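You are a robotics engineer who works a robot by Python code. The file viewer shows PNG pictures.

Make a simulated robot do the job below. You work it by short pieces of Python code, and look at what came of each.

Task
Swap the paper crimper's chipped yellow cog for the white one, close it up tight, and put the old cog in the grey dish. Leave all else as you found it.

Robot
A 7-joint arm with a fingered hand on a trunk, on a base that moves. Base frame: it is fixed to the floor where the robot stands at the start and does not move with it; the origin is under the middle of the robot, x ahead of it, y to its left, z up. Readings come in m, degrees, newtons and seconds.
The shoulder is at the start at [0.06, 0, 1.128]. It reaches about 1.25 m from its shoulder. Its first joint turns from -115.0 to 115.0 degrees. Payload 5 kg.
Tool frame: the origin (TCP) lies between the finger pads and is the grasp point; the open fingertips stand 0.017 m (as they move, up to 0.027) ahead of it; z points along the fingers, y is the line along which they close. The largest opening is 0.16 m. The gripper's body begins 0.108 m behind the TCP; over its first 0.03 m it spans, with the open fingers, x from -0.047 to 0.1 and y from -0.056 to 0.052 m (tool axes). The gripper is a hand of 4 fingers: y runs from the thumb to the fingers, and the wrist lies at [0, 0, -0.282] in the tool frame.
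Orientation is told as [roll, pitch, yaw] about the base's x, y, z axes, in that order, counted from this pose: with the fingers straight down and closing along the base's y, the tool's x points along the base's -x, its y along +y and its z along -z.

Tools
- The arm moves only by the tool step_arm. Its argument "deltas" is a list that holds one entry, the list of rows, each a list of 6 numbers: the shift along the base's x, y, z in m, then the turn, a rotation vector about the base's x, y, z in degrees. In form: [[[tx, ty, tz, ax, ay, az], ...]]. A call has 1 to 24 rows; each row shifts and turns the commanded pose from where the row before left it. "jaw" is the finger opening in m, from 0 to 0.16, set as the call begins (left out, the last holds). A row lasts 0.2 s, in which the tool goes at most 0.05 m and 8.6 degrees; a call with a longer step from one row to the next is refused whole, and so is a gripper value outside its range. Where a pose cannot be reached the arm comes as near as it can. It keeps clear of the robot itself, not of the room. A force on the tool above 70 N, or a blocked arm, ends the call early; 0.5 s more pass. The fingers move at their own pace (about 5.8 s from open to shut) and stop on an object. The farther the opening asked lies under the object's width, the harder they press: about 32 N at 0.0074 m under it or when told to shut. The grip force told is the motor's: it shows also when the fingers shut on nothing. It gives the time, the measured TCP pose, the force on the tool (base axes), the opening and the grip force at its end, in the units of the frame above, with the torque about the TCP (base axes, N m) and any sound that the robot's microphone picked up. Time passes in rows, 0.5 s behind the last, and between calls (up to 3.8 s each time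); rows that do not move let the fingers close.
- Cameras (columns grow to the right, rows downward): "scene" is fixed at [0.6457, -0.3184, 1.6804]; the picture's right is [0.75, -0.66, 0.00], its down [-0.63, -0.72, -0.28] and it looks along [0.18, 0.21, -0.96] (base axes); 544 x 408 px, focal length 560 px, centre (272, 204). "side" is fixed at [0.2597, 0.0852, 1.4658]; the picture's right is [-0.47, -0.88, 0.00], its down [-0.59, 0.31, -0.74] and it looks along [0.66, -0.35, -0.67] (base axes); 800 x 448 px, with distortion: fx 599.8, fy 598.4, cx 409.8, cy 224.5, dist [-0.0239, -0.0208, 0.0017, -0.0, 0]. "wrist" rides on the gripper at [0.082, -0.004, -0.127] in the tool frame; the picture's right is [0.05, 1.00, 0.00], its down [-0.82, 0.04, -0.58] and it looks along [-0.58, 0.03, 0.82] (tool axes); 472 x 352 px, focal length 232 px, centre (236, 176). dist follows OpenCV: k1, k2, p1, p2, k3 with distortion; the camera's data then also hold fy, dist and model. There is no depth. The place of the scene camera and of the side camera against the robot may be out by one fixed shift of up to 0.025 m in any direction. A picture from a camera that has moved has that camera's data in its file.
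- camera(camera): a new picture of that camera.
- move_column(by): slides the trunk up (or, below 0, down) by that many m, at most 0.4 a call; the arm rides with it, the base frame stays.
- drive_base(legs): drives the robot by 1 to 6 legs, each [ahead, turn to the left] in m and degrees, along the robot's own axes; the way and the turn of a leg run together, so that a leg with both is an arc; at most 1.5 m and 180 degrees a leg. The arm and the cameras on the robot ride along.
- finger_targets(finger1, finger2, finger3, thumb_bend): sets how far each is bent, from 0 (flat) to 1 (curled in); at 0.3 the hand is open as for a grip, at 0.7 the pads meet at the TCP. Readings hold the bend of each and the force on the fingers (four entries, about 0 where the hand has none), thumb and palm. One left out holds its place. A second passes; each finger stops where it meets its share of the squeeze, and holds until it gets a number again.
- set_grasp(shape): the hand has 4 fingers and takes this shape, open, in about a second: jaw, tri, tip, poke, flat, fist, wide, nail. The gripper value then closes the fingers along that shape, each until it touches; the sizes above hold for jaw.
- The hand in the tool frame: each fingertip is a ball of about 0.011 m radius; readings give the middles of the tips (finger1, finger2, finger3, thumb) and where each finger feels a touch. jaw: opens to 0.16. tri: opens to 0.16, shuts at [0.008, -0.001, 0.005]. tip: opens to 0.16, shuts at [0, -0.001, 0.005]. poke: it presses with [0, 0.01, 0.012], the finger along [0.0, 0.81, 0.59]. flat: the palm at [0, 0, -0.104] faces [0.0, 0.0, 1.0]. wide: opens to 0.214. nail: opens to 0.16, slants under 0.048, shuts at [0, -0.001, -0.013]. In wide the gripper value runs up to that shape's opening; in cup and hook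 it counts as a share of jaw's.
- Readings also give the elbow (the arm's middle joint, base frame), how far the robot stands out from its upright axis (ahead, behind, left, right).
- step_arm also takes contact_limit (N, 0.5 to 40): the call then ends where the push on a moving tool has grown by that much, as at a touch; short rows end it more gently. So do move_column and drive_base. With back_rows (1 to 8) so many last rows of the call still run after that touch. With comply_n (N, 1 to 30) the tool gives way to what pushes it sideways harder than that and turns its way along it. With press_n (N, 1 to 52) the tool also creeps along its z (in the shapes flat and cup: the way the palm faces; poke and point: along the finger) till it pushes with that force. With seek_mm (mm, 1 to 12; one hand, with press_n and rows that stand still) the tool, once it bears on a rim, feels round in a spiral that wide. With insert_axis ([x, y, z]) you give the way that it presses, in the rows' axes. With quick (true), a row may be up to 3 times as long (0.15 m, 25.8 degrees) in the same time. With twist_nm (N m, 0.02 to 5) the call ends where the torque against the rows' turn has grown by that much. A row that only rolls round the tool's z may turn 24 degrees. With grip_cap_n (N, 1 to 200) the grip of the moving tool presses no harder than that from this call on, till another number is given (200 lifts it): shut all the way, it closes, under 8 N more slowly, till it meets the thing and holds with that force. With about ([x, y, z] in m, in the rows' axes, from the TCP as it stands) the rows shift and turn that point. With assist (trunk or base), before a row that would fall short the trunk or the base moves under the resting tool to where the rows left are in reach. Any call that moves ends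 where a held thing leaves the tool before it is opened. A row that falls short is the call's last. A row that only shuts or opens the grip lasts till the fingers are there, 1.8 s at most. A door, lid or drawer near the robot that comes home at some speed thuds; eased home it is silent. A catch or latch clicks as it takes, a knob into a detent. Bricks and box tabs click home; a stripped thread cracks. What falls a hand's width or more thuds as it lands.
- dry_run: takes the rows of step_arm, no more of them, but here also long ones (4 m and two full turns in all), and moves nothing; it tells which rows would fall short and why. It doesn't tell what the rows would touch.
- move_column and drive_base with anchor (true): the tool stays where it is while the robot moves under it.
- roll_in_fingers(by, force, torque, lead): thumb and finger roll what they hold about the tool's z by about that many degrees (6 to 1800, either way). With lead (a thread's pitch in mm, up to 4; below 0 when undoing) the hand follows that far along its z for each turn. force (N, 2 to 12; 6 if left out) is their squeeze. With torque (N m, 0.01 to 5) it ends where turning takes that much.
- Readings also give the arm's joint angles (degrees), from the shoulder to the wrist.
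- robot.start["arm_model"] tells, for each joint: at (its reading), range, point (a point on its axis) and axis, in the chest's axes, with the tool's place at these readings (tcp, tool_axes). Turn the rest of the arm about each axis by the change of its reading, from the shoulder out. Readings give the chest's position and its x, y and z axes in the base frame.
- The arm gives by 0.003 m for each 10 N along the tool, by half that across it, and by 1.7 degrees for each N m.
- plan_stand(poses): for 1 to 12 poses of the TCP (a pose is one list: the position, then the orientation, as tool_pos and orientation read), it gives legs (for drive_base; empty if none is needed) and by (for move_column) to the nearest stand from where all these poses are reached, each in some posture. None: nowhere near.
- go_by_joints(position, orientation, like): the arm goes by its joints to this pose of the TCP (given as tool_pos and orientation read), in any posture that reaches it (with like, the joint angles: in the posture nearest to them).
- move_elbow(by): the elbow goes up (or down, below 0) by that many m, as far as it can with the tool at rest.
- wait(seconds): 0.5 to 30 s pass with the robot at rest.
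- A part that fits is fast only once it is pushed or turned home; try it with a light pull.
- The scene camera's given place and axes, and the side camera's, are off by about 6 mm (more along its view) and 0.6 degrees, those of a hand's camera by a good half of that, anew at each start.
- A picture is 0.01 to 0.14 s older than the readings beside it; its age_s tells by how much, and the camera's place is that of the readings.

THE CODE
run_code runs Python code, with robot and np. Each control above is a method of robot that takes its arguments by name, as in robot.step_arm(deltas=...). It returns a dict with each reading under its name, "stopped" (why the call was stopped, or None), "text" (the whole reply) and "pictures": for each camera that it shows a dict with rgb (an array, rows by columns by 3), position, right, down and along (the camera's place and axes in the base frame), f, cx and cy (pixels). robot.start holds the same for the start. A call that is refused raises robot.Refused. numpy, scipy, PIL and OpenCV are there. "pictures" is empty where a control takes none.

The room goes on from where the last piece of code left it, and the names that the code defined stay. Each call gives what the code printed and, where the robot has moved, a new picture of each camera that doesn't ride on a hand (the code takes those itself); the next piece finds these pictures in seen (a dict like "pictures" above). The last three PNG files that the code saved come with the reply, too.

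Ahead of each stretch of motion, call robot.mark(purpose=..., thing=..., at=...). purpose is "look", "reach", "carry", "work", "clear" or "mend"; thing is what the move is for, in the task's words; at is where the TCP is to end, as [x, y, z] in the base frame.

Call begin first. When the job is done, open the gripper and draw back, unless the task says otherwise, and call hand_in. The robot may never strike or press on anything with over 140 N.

Request:
begin()

```text
The code runs in /workdir/runs/start0.
time_s: 0.0
tool_pos: [0.5768, -0.2708, 0.9577]
orientation: [-0.1, -0.1, 0.0]
contact_force: [0.1, -0.2, 0.5]
ft_torque: [-0.01, 0.04, -0.01]
gripper_width: 0.1599
grip_force: 0.0
shape: jaw
bend: [0.3, 0.3, 0.3, 0.3]
finger forces: [0.1, 0.0, 0.1, 0.0, 0.1, 0.0]
fingertips: [[0.0289, 0.09, 0.0062], [0.0003, 0.0891, 0.0068], [-0.0306, 0.0902, 0.0068], [-0.0001, -0.0927, 0.0037]]
joint angles: [43.4, 26.2, 19.1, 114.4, -12.7, 41.4, -106.5]
elbow: [0.2589, -0.1662, 1.557]
trunk travel left (down, up): [-0.483, 0.507]
robot x, y, heading: [0.0006, -0.0022, 0.3]
stands out: [0.641, 0.31, 0.35, 0.379]
chest position: [0.0013, 0.0001, 1.1294]
chest axes: [[1.0, 0.0, -0.0001], [0.0, 1.0, 0.0001], [0.0001, -0.0001, 1.0]]
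at 0 s; pictures: scene, side
```

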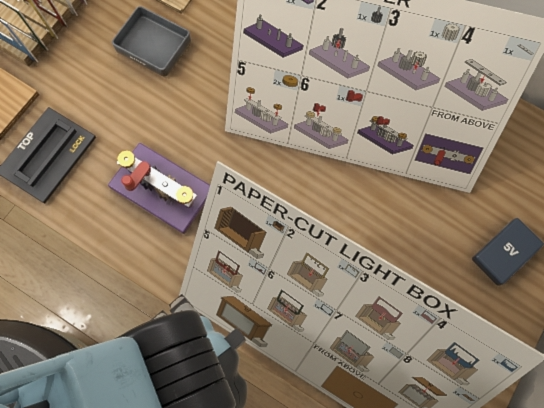

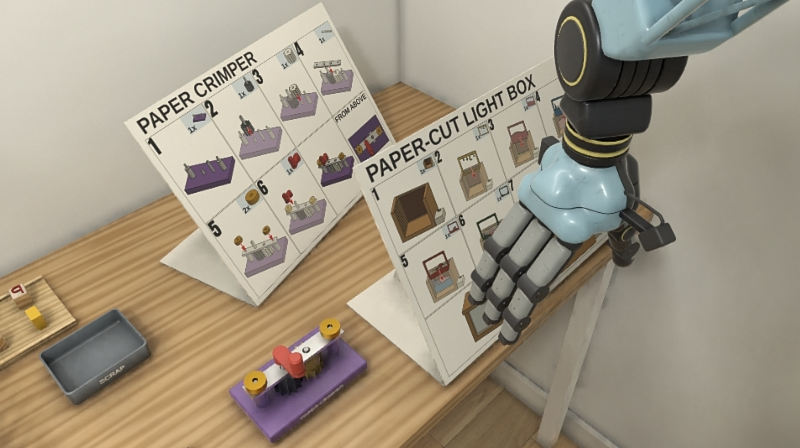

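```python
from PIL import Image
import cv2
print(robot.start.keys())
print(robot.start['arm_model'])
P=robot.start['pictures']
for k,v in P.items(): print(k,{a:b for a,b in v.items() if a!='rgb'})
def crop(img,box,s,name):
    im=Image.fromarray(np.asarray(img,dtype=np.uint8)).crop(box); im=im.resize((int(im.width*s),int(im.height*s)),Image.LANCZOS); im.save(name); return im
crop(P['side']['rgb'],(120,0,410,310),4,'a.png')
crop(P['scene']['rgb'],(220,0,544,200),4,'b.png')
w=robot.camera(camera='wrist')
print(w['text'])
crop(w['pictures']['wrist']['rgb'],(0,0,472,352),2,'c.png')
```

```text
dict_keys(['stopped', 'text', 'time_s', 'tool_pos', 'orientation', 'contact_force', 'ft_torque', 'gripper_width', 'grip_force', 'shape', 'bend', 'finger forces', 'fingertips', 'joint angles', 'elbow', 'trunk travel left (down, up)', 'robot x, y, heading', 'stands out', 'chest position', 'chest axes', 'pictures', 'arm_model'])
{'at': [43.36, 26.22, 19.12, 114.39, -12.69, 41.35, -106.5], 'range': [[-112.0, 112.0], [-18.0, 155.0], [-147.0, 147.0], [2.0, 147.0], [-164.0, 164.0], [-115.0, 115.0], [-172.0, 172.0]], 'point': [[0.0599, 0.0001, -0.0999], [0.0599, 0.0001, 0.0001], [0.108, -0.0453, 0.1344], [0.2566, -0.1662, 0.4299], [0.3776, -0.2119, 0.3471], [0.5761, -0.2708, 0.1119], [0.5761, -0.2709, 0.0419]], 'axis': [[0.0001, -0.0001, -1.0], [0.6865, 0.7271, 0.0], [0.3211, -0.3032, 0.8972], [0.435, 0.8887, 0.1447], [0.6335, -0.1879, -0.7506], [0.2839, 0.9589, -0.0005], [0.0, -0.0005, -1.0]], 'slides': [False, False, False, False, False, False, False], 'tcp': [0.5761, -0.271, -0.1698], 'tool_axes': [[-1.0, -0.0002, 0.0], [-0.0002, 1.0, -0.0005], [0.0, -0.0005, -1.0]]}
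scene {'position': array([ 0.6457, -0.3184,  1.6804]), 'right': array([ 0.753, -0.658,  0.   ]), 'down': array([-0.6318, -0.723 , -0.2795]), 'along': array([ 0.1839,  0.2105, -0.9601]), 'f': 560.5, 'cx': 272.0, 'cy': 204.0, 'age_s': 0.069}
wrist {'position': array([ 0.4938, -0.2772,  1.086 ]), 'right': array([-5.140e-02,  9.987e-01, -3.000e-04]), 'down': array([0.8153, 0.0421, 0.5775]), 'along': array([ 0.5768,  0.0294, -0.8164]), 'f': 232.5, 'cx': 236.0, 'cy': 176.0, 'age_s': 0.099}
side {'position': array([0.2597, 0.0852, 1.4658]), 'right': array([-0.4668, -0.8844,  0.    ]), 'down': array([-0.5922,  0.3126, -0.7427]), 'along': array([ 0.6568, -0.3467, -0.6696]), 'f': 599.8, 'cx': 409.8, 'cy': 224.5, 'fy': 598.4, 'dist': array([-0.0239, -0.0208,  0.0017, -0.    ,  0.    ]), 'model': 'radial', 'age_s': 0.08}
taken
at 0 s; pictures: a.png, b.png, c.png
```

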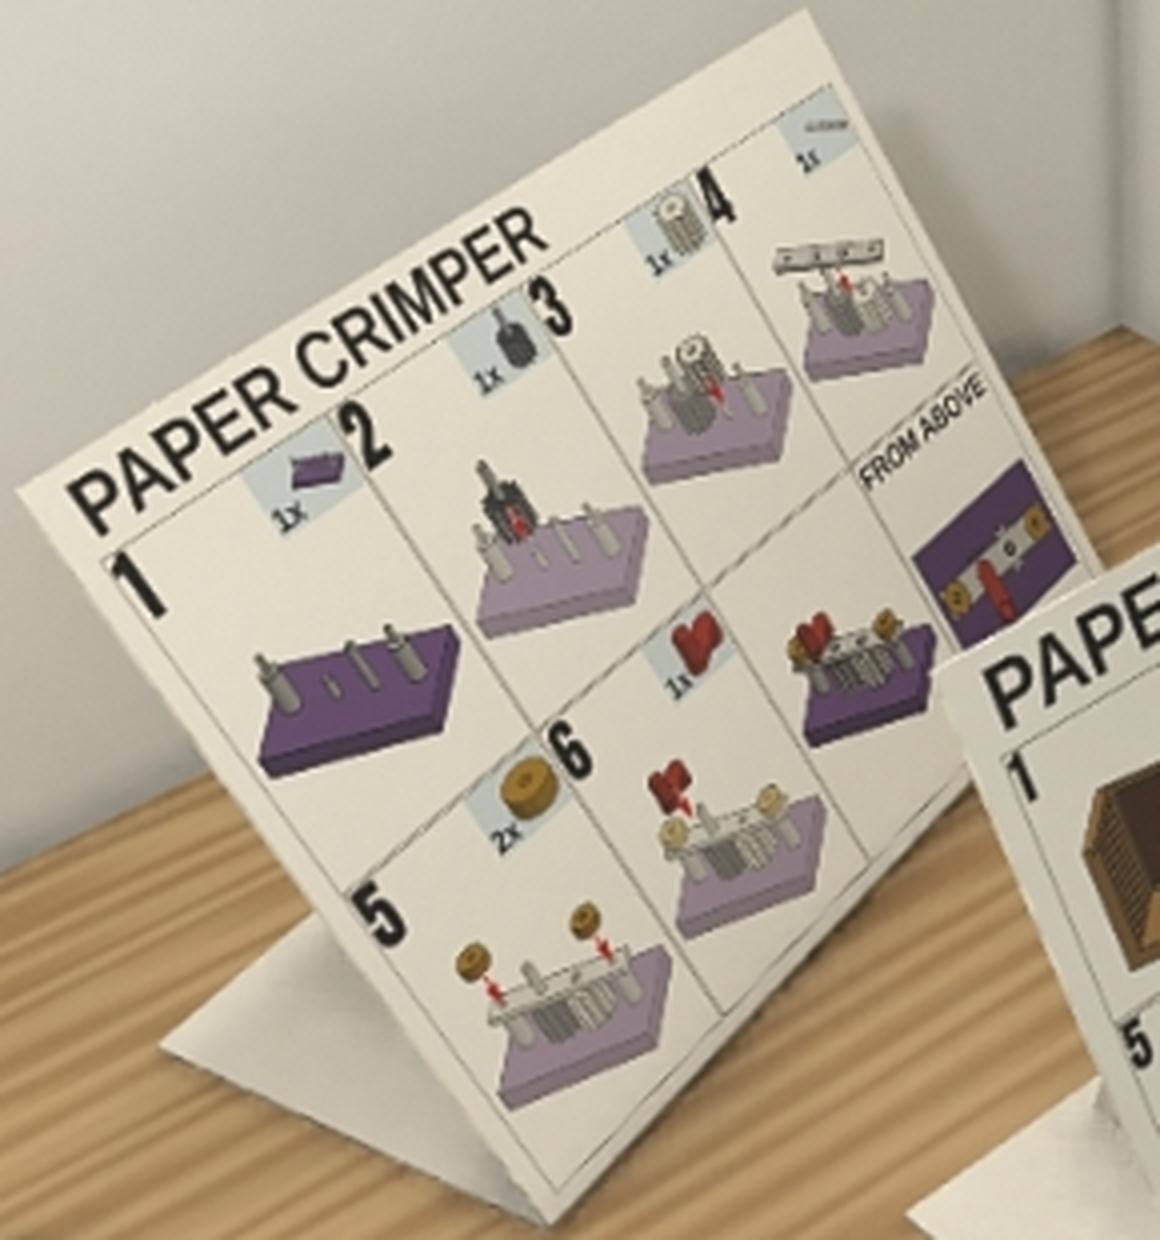

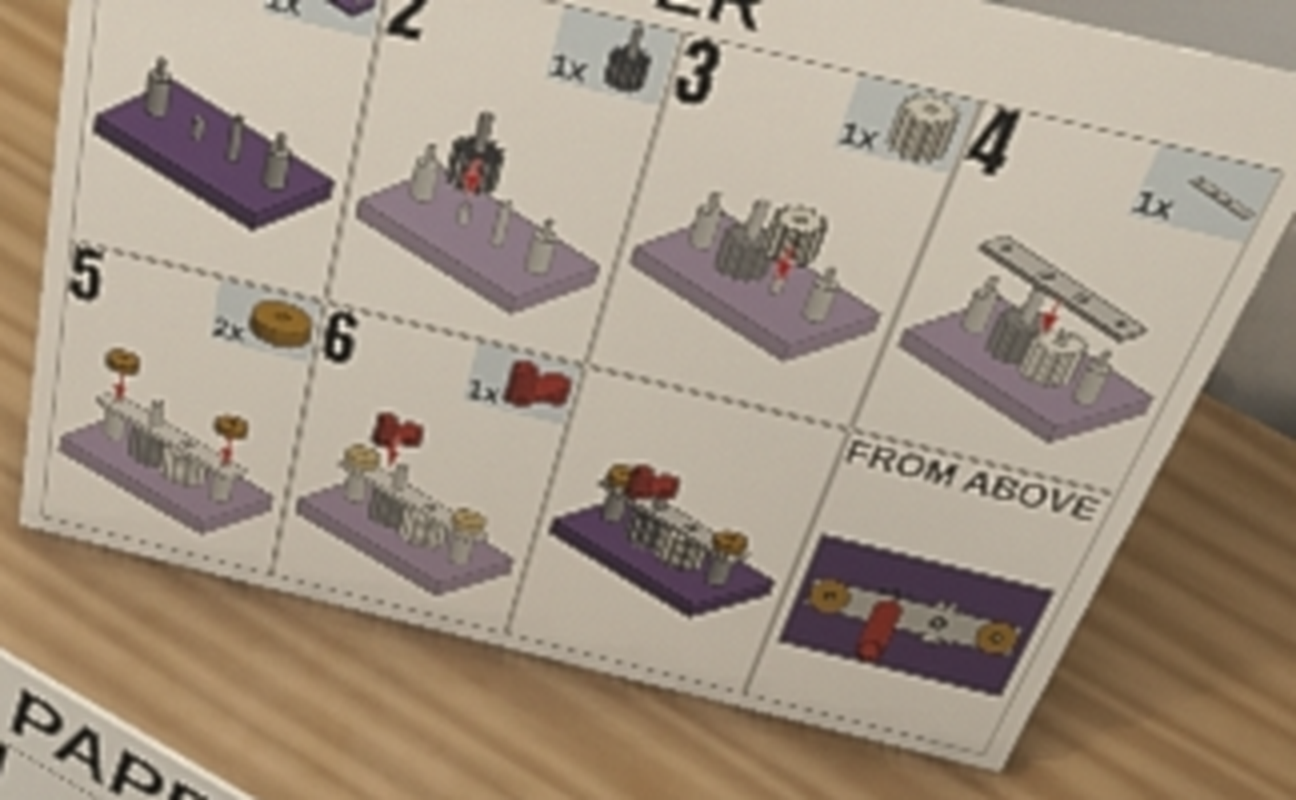

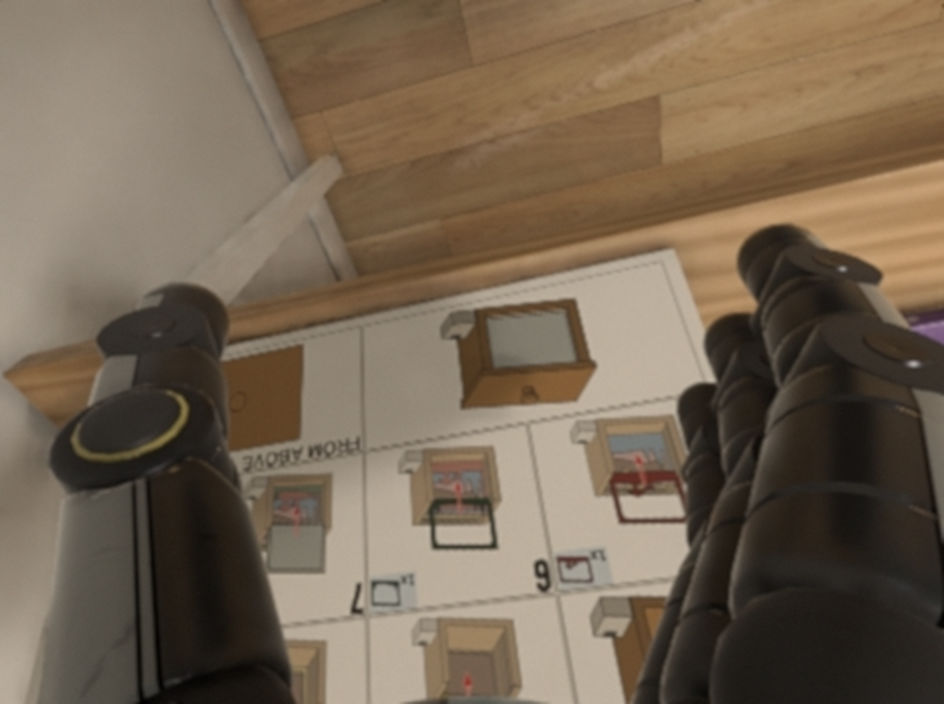

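```python
def cam(name,n=1):
    ps=[robot.camera(camera=name)['pictures'][name] for i in range(n)]
    p=dict(ps[-1]); p['rgb']=np.mean([np.asarray(q['rgb'],float) for q in ps],0).round().astype(np.uint8); return p
S0=cam('side',8); C0=cam('scene',8)
crop(S0['rgb'],(215,295,385,448),7,'a.png')
crop(C0['rgb'],(95,130,225,240),8,'b.png')
im=Image.new('RGB',(1500,900))
im.paste(crop(S0['rgb'],(0,240,180,448),4,'t.jpg'),(0,0)); im.paste(crop(C0['rgb'],(0,0,200,220),4,'t.jpg'),(720,0)); im.save('c.png')
```

```text
at 0 s; pictures: a.png, b.png, c.png
```

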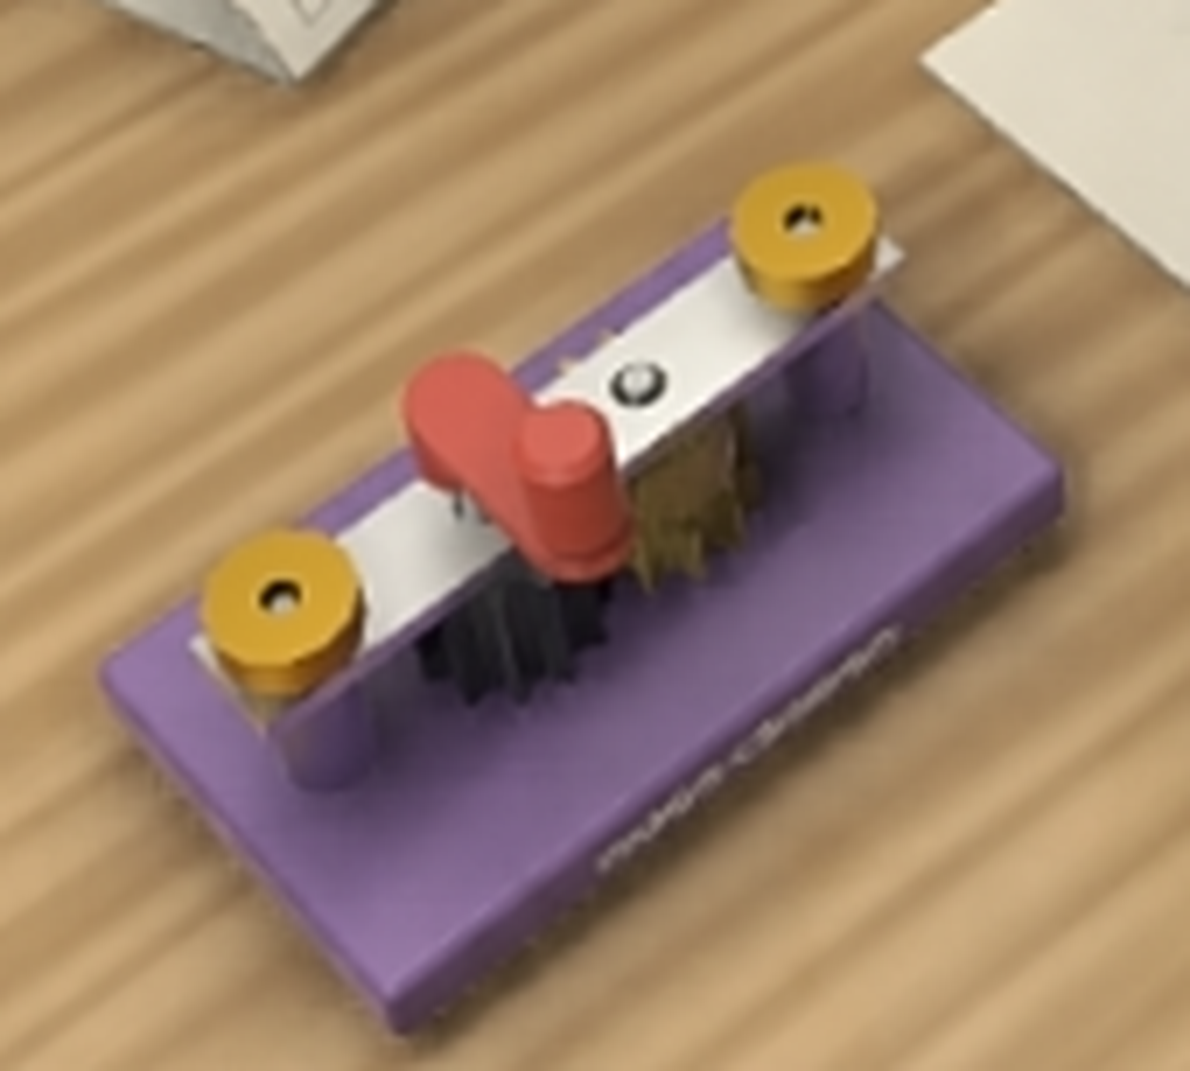

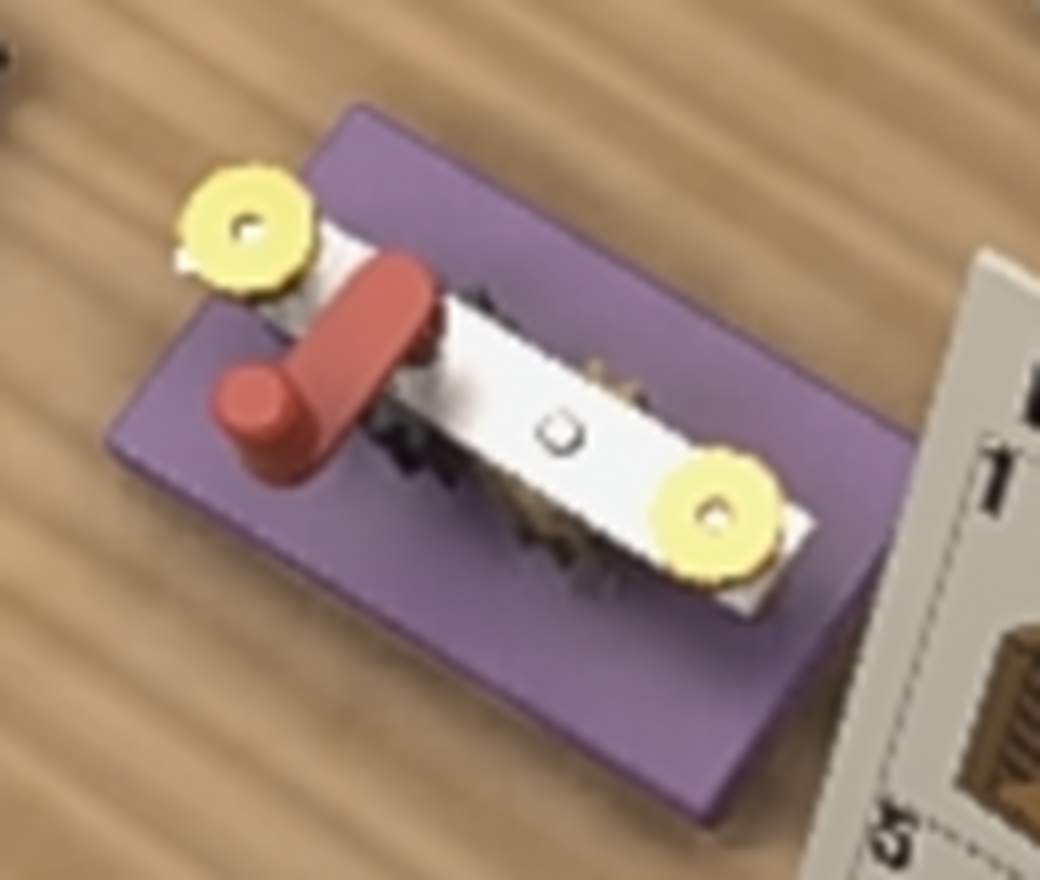

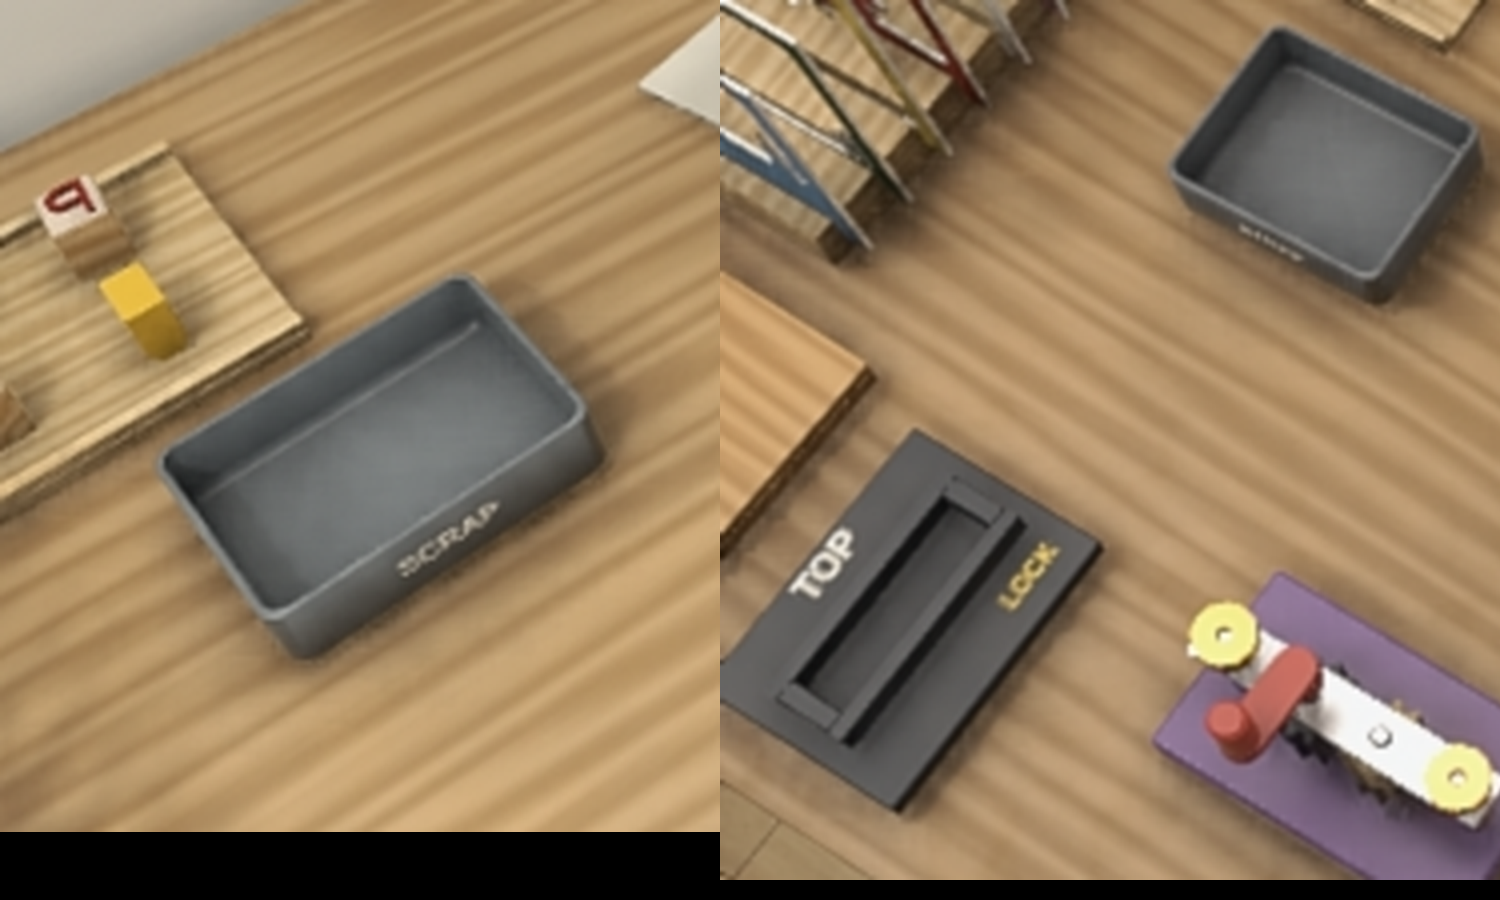

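```python
from scipy.spatial.transform import Rotation as Rot
np.set_printoptions(precision=4,suppress=True,linewidth=160)
def ray(p,uv):
    x=(uv[0]-p['cx'])/p['f']; y=(uv[1]-p['cy'])/p.get('fy',p['f'])
    if 'dist' in p:
        K=np.array([[p['f'],0,p['cx']],[0,p['fy'],p['cy']],[0,0,1]])
        x,y=cv2.undistortPoints(np.array([[uv]],float),K,np.array(p['dist'],float))[0,0]
    d=np.array(p['along'])+x*np.array(p['right'])+y*np.array(p['down'])
    return np.array(p['position'],float),d/np.linalg.norm(d)
def proj(p,X):
    X=np.atleast_2d(X)-p['position']
    z=X@p['along']; x=X@p['right']/z; y=X@p['down']/z
    if 'dist' in p:
        k1,k2,p1,p2,k3=p['dist']; r2=x*x+y*y; s=1+k1*r2+k2*r2**2+k3*r2**3
        x,y=x*s+2*p1*x*y+p2*(r2+2*x*x), y*s+p1*(r2+2*y*y)+2*p2*x*y
    return np.c_[p['cx']+p['f']*x,p['cy']+p.get('fy',p['f'])*y].squeeze()
def onz(p,uv,z):
    o,d=ray(p,uv); return o+d*(z-o[2])/d[2]
def tri(*obs):
    A=np.zeros((3,3));b=np.zeros(3); rs=[ray(*o) for o in obs]
    for o,d in rs:
        M=np.eye(3)-np.outer(d,d);A+=M;b+=M@o
    X=np.linalg.solve(A,b)
    return X,[round(float(np.linalg.norm(np.cross(X-o,d))),4) for o,d in rs]
sa=lambda u,v:(215+u/7,295+v/7)
cb=lambda u,v:(95+u/8,130+v/8)
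pts={'nutL':(sa(281,597),cb(247,228)),'nutR':(sa(803,218),cb(716,515)),'pin':(sa(637,380),cb(560,431)),'knob':(sa(561,440),cb(253,402)),
'hub':(sa(461,402),cb(397,290)),'bFL':(sa(397,995),cb(107,438)),'bFR':(sa(1060,465),cb(710,815)),'bBL':(sa(100,668),cb(357,102)),'barFR':(sa(903,255),cb(752,615)),
'dFL':((272/4,240+612/4),((1172-720)/4,168/4)),'dFR':((583/4,240+408/4),((1372-720)/4,280/4)),'dBR':((460/4,240+276/4),((1477-720)/4,125/4)),'dBL':((160/4,240+462/4),((1280-720)/4,28/4)),
'tray':((307/4,240+325/4),((1445-720)/4,42/4)),'signLB_TL':((354,168),(218.5,161)),'signLB_BL':((444,386),(178,291)),'signPC_BL':((257,306),(225,131))}
for k,(a,b) in pts.items(): print(k,*tri((S0,a),(C0,b)))
```

```text
nutL [0.6799 0.0591 0.8813] [0.0019, 0.0019]
nutR [ 0.7114 -0.0447  0.8825] [0.002, 0.002]
pin [ 0.7004 -0.0086  0.8719] [0.002, 0.002]
knob [0.6592 0.0135 0.9202] [0.002, 0.002]
hub [0.6924 0.023  0.8962] [0.001, 0.001]
bFL [0.6337 0.0635 0.8333] [0.0011, 0.0011]
bFR [ 0.6764 -0.0751  0.8334] [0.0018, 0.0018]
bBL [0.7153 0.089  0.8331] [0.002, 0.002]
barFR [ 0.7053 -0.0602  0.8698] [0.0021, 0.0021]
dFL [0.7926 0.2613 0.8436] [0.0026, 0.0026]
dFR [0.824  0.1633 0.8454] [0.0037, 0.0037]
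dBR [0.9033 0.1922 0.8432] [0.0023, 0.0023]
dBL [0.8702 0.2891 0.8401] [0.003, 0.003]
tray [0.9247 0.2457 0.8243] [0.0023, 0.0023]
signLB_TL [ 0.7495 -0.1061  1.0768] [0.001, 0.001]
signLB_BL [ 0.6088 -0.143   0.8246] [0.0034, 0.0034]
signPC_BL [0.8358 0.0178 0.8241] [0.003, 0.003]
at 0 s; pictures: none, as the robot has not moved
```

```python
R0=np.diag([-1.,1,-1])
def Rof(o): return Rot.from_euler('xyz',o,degrees=True).as_matrix()@R0
last=dict(robot.start)
LOG=[]
def upd(r,show=True):
    global last
    last=r; LOG.append({k:v for k,v in r.items() if k!='pictures'})
    if show:
        print('t',r['time_s'],'pos',r['tool_pos'],'ori',r['orientation'],'F',r['contact_force'],'T',r['ft_torque'],'w',r['gripper_width'],'g',r['grip_force'],'ff',r['finger forces'],'stop',r['stopped'])
        base={'stopped','text','time_s','tool_pos','orientation','contact_force','ft_torque','gripper_width','grip_force','shape','bend','finger forces','fingertips','joint angles','elbow','trunk travel left (down, up)','robot x, y, heading','stands out','chest position','chest axes','pictures'}
        ex={k:v for k,v in r.items() if k not in base}
        if ex: print('   ',ex)
    return r
def path_rows(wps,step=0.035,rstep=7.5,start=None,ease=True,nmin=1,rad=0.03):
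    # wps: list of (pos, ori or None); a rounded path, with the turn spread along it
    p0=np.array(last['tool_pos'] if start is None else start[0],float); o0=last['orientation'] if start is None else start[1]
    ps=[p0]+[np.array(w[0],float) for w in wps]
    pts=[ps[0]]; idx=[0]
    for i in range(1,len(ps)-1):
        a,b,c=ps[i-1],ps[i],ps[i+1]; la=np.linalg.norm(b-a); lc=np.linalg.norm(c-b); r=min(rad,la*.45,lc*.45)
        s=b+(a-b)/max(la,1e-9)*r; e=b+(c-b)/max(lc,1e-9)*r
        for j,t in enumerate(np.linspace(0,1,9)):
            pts.append((1-t)**2*s+2*t*(1-t)*b+t*t*e)
            if j==4: idx.append(len(pts)-1)
    pts.append(ps[-1]); idx.append(len(pts)-1); pts=np.array(pts)
    s=np.r_[0,np.cumsum(np.linalg.norm(np.diff(pts,axis=0),axis=1)+1e-7)]
    ks=[0];kr=[Rof(o0)]
    for w,i in zip(wps,idx[1:]):
        if w[1] is not None: ks.append(s[i]);kr.append(Rof(w[1]))
    if ks[-1]<s[-1]: ks.append(s[-1]);kr.append(kr[-1])
    from scipy.spatial.transform import Slerp
    sl=Slerp(ks,Rot.from_matrix(kr))
    ss=np.linspace(0,s[-1],600); RR=sl(ss)
    cost=np.r_[0,np.cumsum(np.maximum(np.diff(ss)/step,np.degrees((RR[1:]*RR[:-1].inv()).magnitude())/rstep))]
    n=max(nmin,int(np.ceil(cost[-1]-1e-3)))
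    wts=np.ones(n)
    if ease and n>=3: wts=np.r_[.35,.7,np.ones(n-2),.7,.35]
    cc=np.r_[0,np.cumsum(wts)]/wts.sum()*cost[-1]
    sk=np.clip(np.interp(cc,cost,ss),0,s[-1])
    Pk=np.array([np.interp(sk,s,pts[:,j]) for j in range(3)]).T; Rk=sl(sk)
    return np.c_[np.diff(Pk,axis=0),(Rk[1:]*Rk[:-1].inv()).as_rotvec(degrees=True)].tolist()
def go(wps,step=0.035,rstep=7.5,hold=0,rad=0.03,nmin=1,show=True,**kw):
    rows=path_rows(wps,step,rstep,rad=rad,nmin=nmin)+[[0]*6]*hold
    while rows:
        r=upd(robot.step_arm(deltas=[rows[:24]],**kw),show); rows=rows[24:]
        if r['stopped']: break
    return r
W=[]
def wshot(n=6,name='c.png',s=2.5):
    p=cam('wrist',n); p['tool_pos']=np.array(last['tool_pos']); p['ori']=np.array(last['orientation']); p['tips']=np.array(last['fingertips']); W.append(p)
    if name: crop(p['rgb'],(0,0,472,352),s,name)
    print('W',len(W)-1); return p
wp=[([0.62,0.06,1.13],[0,0,40])]
print(robot.dry_run(deltas=[path_rows(wp)])['text'])
robot.mark(purpose='look',thing='white cog and paper crimper',at=wp[-1][0])
r=go(wp); print(r['text']); print(r['pictures'].keys())
wshot();
```

```text
every row is in reach
fingertips at the last pose, as now bent (base frame): [[0.539, 0.109, 1.124], [0.562, 0.129, 1.124], [0.585, 0.148, 1.123], [0.679, -0.011, 1.126]]
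t 3.1 pos [0.6195, 0.0608, 1.1291] ori [0.0, 0.1, 39.8] F [0.3, -0.8, 0.1] T [0.04, 0.03, 0.03] w 0.1599 g 0.1 ff [0.1, 0.0, 0.0, 0.0, 0.0, 0.0] stop None
    {"joints allow a turn about the tool's z of": [300.0, -110.0]}
time_s: 3.1
tool_pos: [0.6195, 0.0608, 1.1291]
orientation: [0.0, 0.1, 39.8]
contact_force: [0.3, -0.8, 0.1]
ft_torque: [0.04, 0.03, 0.03]
gripper_width: 0.1599
grip_force: 0.1
shape: jaw
bend: [0.3, 0.3, 0.3, 0.3]
finger forces: [0.1, 0.0, 0.0, 0.0, 0.0, 0.0]
fingertips: [[0.0297, 0.0898, 0.006], [-0.0007, 0.09, 0.0064], [-0.0296, 0.0899, 0.0061], [-0.0001, -0.0927, 0.0037]]
joint angles: [26.0, 14.2, 37.3, 108.8, -9.9, 60.2, -114.3]
elbow: [0.2142, -0.0443, 1.6016]
joints allow a turn about the tool's z of: [300.0, -110.0]
trunk travel left (down, up): [-0.483, 0.507]
robot x, y, heading: [0.0006, -0.0022, 0.3]
stands out: [0.699, 0.31, 0.35, 0.35]
chest position: [0.0014, 0.0001, 1.1294]
chest axes: [[1.0, 0.0, -0.0002], [0.0, 1.0, 0.0001], [0.0002, -0.0001, 1.0]]
dict_keys([])
W 0
at 3 s; pictures: scene, side, c.png
```

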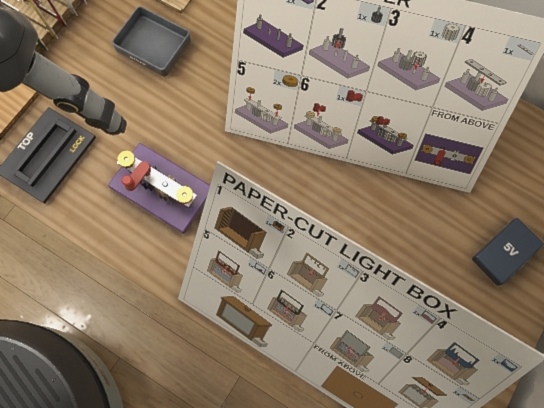

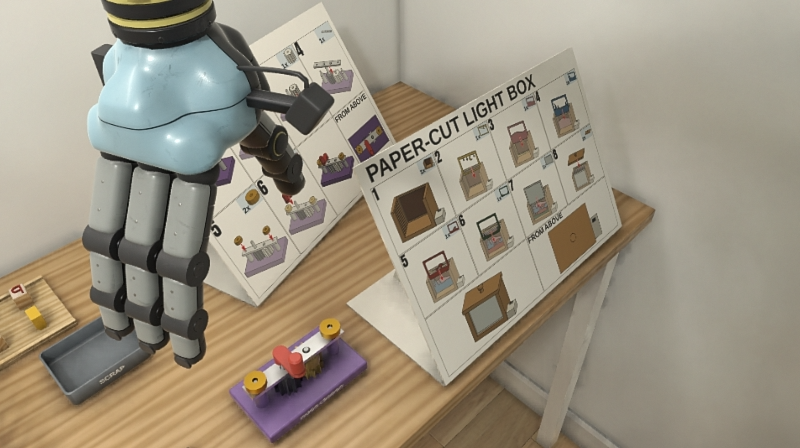

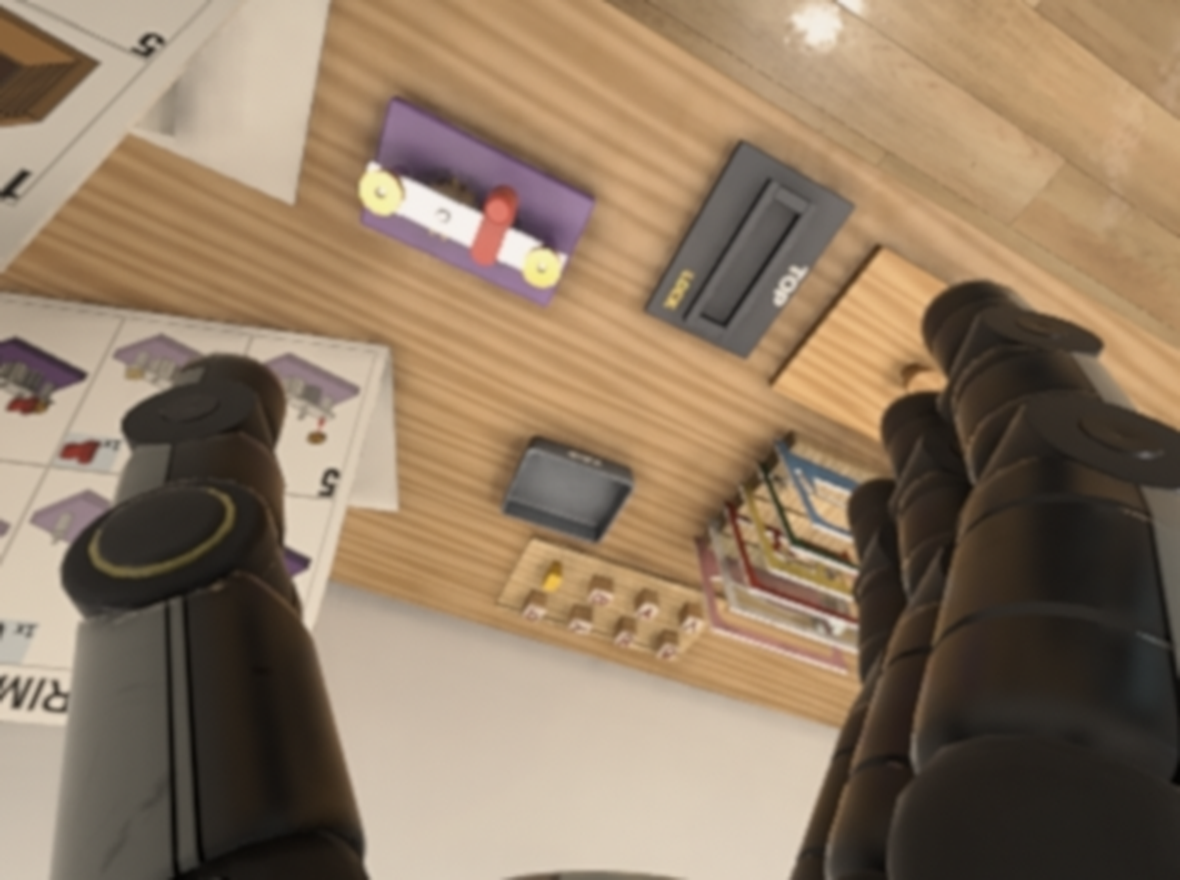

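```python
im=crop(W[0]['rgb'],(190,160,370,300),7,'a.png'); im.rotate(180).save('a.png')
for uv in [(822,625),(840,728),(330,585),(610,0),(1180,350),(880,245),(772,385),(742,142),(852,207),(745,358),(647,310),(845,672),(712,632),(790,440),(297,205),(398,510),(392,347)]:
    print(uv,onz(W[0],np.array(uv)/2.5,0.82))
for k,uv in {'nutL':(541,268),'nutR':(381,192),'pin':(443,215),'bFL':(594,199),'bFR':(394,98)}.items():
    print(k,tri((W[0],np.array(uv)/2.5),(S0,pts[k][0])),tri((W[0],np.array(uv)/2.5),(C0,pts[k][1])))
```

```text
(822, 625) [0.7953 0.5958 0.82  ]
(840, 728) [0.9107 0.8092 0.82  ]
(330, 585) [1.1276 0.1335 0.82  ]
(610, 0) [0.5403 0.0016 0.82  ]
(1180, 350) [0.3863 0.5083 0.82  ]
(880, 245) [0.5086 0.2495 0.82  ]
(772, 385) [0.6361 0.2875 0.82  ]
(742, 142) [0.5348 0.1199 0.82  ]
(852, 207) [0.5078 0.2108 0.82  ]
(745, 358) [0.6356 0.2499 0.82  ]
(647, 310) [0.6617 0.1593 0.82  ]
(845, 672) [0.8301 0.6978 0.82  ]
(712, 632) [0.8925 0.5104 0.82  ]
(790, 440) [0.6603 0.3467 0.82  ]
(297, 205) [ 0.7766 -0.0816  0.82  ]
(398, 510) [0.9794 0.1288 0.82  ]
(392, 347) [0.8273 0.028  0.82  ]
nutL (array([0.6679, 0.0618, 0.9007]), [0.0006, 0.0006]) (array([0.6805, 0.0688, 0.8584]), [0.0009, 0.0009])
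nutR (array([ 0.6926, -0.0351,  0.9098]), [0.0024, 0.0024]) (array([ 0.7124, -0.0383,  0.8594]), [0.0005, 0.0005])
pin (array([ 0.6837, -0.0018,  0.8974]), [0.0016, 0.0016]) (array([ 0.7011, -0.001 ,  0.8483]), [0.0004, 0.0004])
bFL (array([0.6238, 0.0657, 0.8522]), [0.0009, 0.0009]) (array([0.632 , 0.074 , 0.8069]), [0.0007, 0.0007])
bFR (array([ 0.6611, -0.0636,  0.8595]), [0.0037, 0.0037]) (array([ 0.6761, -0.0685,  0.8051]), [0.0001, 0.0001])
at 3 s; pictures: a.png
```

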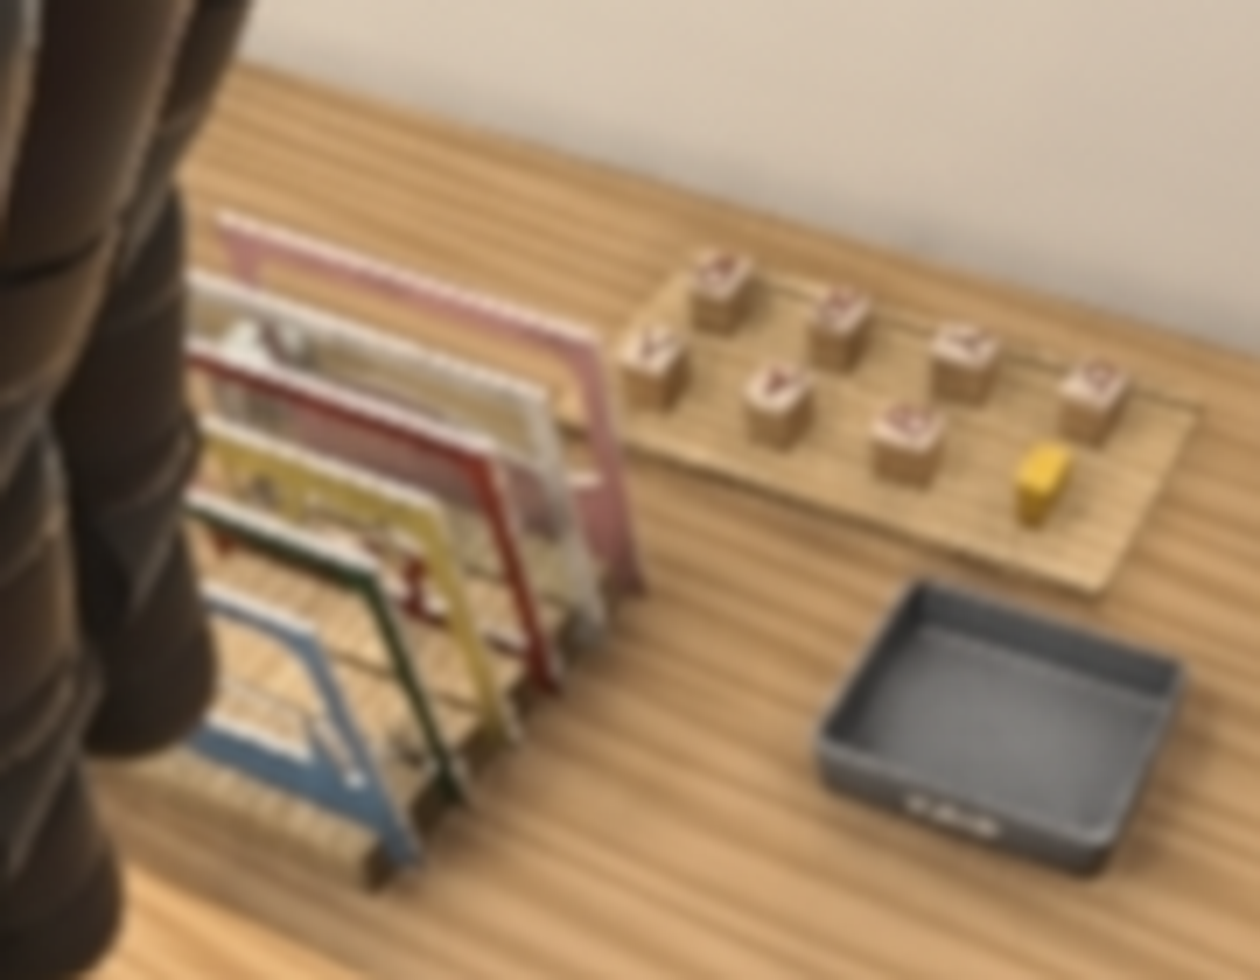

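```python
def upd(r,show=True):
    global last
    last=r; LOG.append({k:v for k,v in r.items() if k!='pictures'})
    if show:
        print('t',r['time_s'],'pos',r['tool_pos'],'ori',r['orientation'],'F',r['contact_force'],'T',r['ft_torque'],'w',r['gripper_width'],'g',r['grip_force'],'ff',r['finger forces'],'stop',r['stopped'])
        base={'stopped','text','time_s','tool_pos','orientation','contact_force','ft_torque','gripper_width','grip_force','shape','bend','finger forces','fingertips','joint angles','elbow','trunk travel left (down, up)','robot x, y, heading','stands out','chest position','chest axes','pictures',"joints allow a turn about the tool's z of"}
        ex={k:v for k,v in r.items() if k not in base}
        if ex: print('   ',ex)
    return r
FX=[]
def fshot(n=4):
    d={'side':cam('side',n),'scene':cam('scene',n),'tool_pos':np.array(last['tool_pos']),'ori':np.array(last['orientation']),'tips':np.array(last['fingertips'])}
    FX.append(d); print('FX',len(FX)-1); return d
fshot()
robot.mark(purpose='reach',thing='red crank of the paper crimper',at=[0.69,0.028,0.895])
r=upd(robot.set_grasp(shape='tip')); print(r['fingertips'])
r=go([([0.685,0.028,0.975],[0,0,17])],step=0.018,jaw=0.04)
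print(r['fingertips'],r['bend'])
wshot(); fshot();
```

```text
FX 0
t 4.0 pos [0.6193, 0.0608, 1.1291] ori [0.0, 0.1, 39.7] F [-0.5, 1.0, 1.2] T [-0.02, 0.0, 0.01] w 0.1599 g 0.1 ff [0.0, 0.0, 0.0, 0.0, 0.0, 0.0] stop None
[[0.0295, 0.1196, -0.0101], [-0.0007, 0.09, 0.0064], [-0.0296, 0.1186, -0.0101], [0.0, -0.0928, 0.0045]]
t 7.0 pos [0.6834, 0.028, 0.9756] ori [0.0, -0.1, 17.3] F [0.5, 0.2, 0.0] T [0.01, 0.01, 0.03] w 0.0374 g 0.1 ff [0.0, 0.1, 0.0, 0.0, 0.0, 0.1] stop None
[[0.0303, 0.1212, -0.0104], [0.0004, 0.0249, 0.0055], [-0.0299, 0.1207, -0.0114], [-0.0003, -0.0318, 0.0042]] [0.04, 0.63, 0.04, 0.6]
W 1
FX 1
at 7 s; pictures: scene, side, c.png
```

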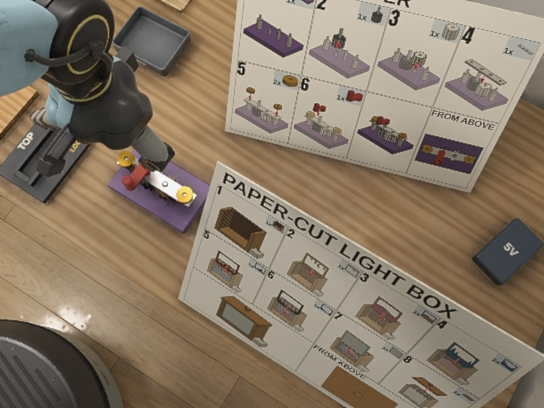

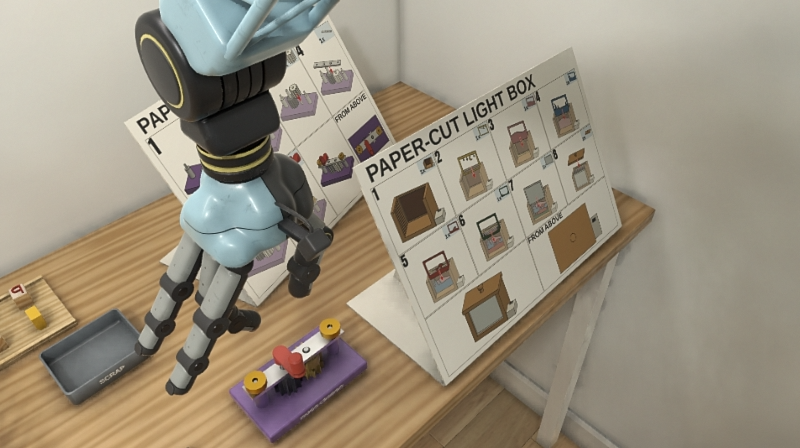

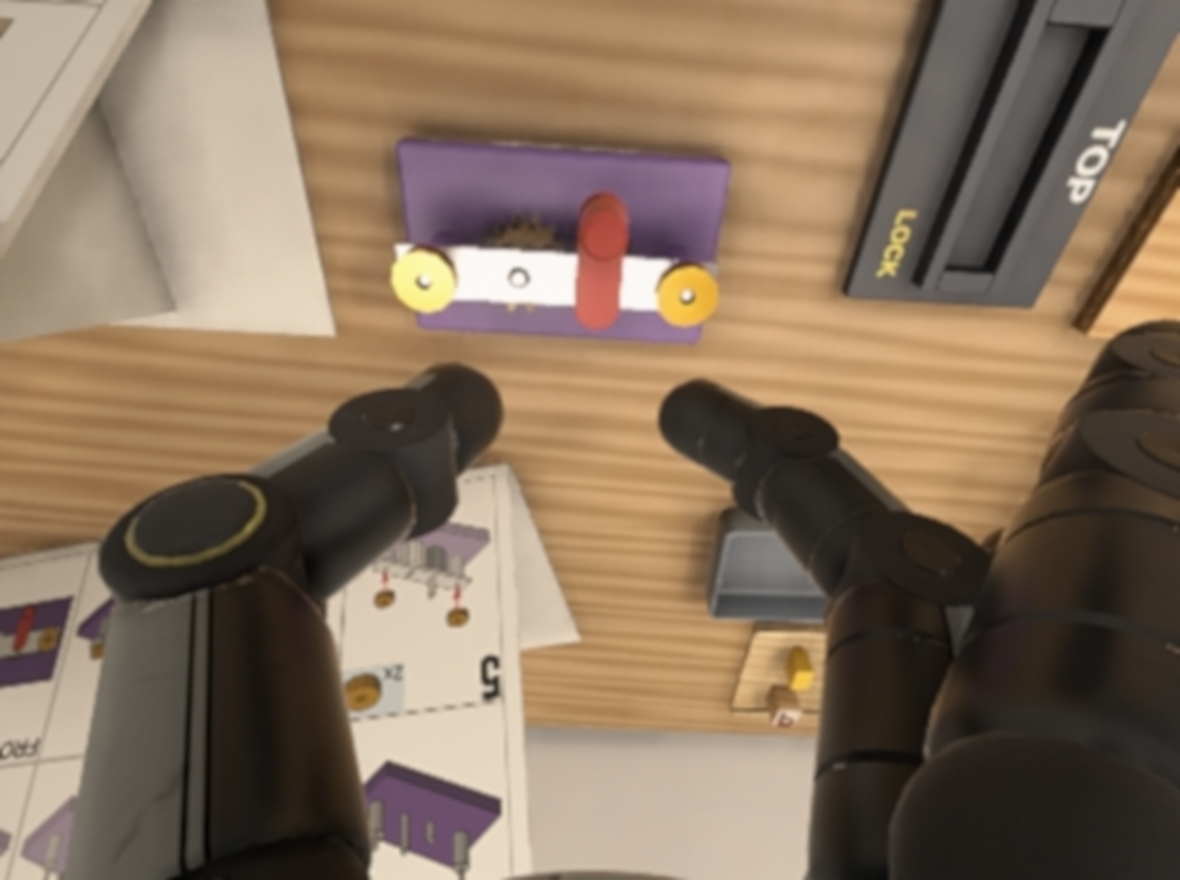

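```python
def tips_world(d): return d['tool_pos']+d['tips']@Rof(d['ori']).T
def zoom(p,box,s,name,marks=None,lines=None,gamma=1.0):
    a=np.asarray(p['rgb'],float)
    if gamma!=1: a=255*(a/255)**gamma
    im=Image.fromarray(a.astype(np.uint8)).crop(box); im=np.array(im.resize((int(im.width*s),int(im.height*s)),Image.BICUBIC))
    f=lambda uv:((np.atleast_2d(uv)-box[:2])*s-0.5)
    for uv in (marks if marks is not None else []):
        q=f(uv)[0]; cv2.drawMarker(im,(int(round(q[0])),int(round(q[1]))),(0,255,0),cv2.MARKER_CROSS,10,1)
    for L in (lines or []):
        cv2.polylines(im,[np.round(f(L)*16).astype(np.int32)],False,(0,255,255),1,cv2.LINE_AA,4)
    if name: Image.fromarray(im).save(name)
    return im
def sphere_line(p,c,r):
    d=c-p['position']; L=np.linalg.norm(d); d/=L; a=np.cross(d,[0.3,0.5,0.1]);a/=np.linalg.norm(a);b=np.cross(d,a)
    t=np.linspace(0,2*np.pi,48)[:,None]; return proj(p,c-d*r*r/L+r*np.sqrt(1-r*r/L/L)*(np.cos(t)*a+np.sin(t)*b))
zoom(W[1],(145,45,305,190),8,'a.png',lines=[sphere_line(W[1],c,0.011) for c in tips_world(W[1])])
zoom(FX[1]['side'],(120,250,380,448),5,'b.png',lines=[sphere_line(S0,c,0.011) for c in tips_world(FX[1])],gamma=.7)
zoom(FX[0]['scene'],(0,0,260,300),4,'c.png',lines=[sphere_line(C0,c,0.011) for c in tips_world(FX[0])],gamma=.7)
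for p in W:
    R=Rof(p['ori']); print((p['position']-p['tool_pos'])@R,p['right']@R,p['down']@R,p['along']@R)
```

```text
[ 0.0839 -0.0058 -0.1272] [0.0521 0.9987 0.0006] [-0.8148  0.0428 -0.5781] [-0.5774  0.0296  0.816 ]
[ 0.0813 -0.0068 -0.1281] [0.0522 0.9987 0.0018] [-0.8167  0.0437 -0.5754] [-0.5747  0.0286  0.8179]
at 7 s; pictures: a.png, b.png, c.png
```

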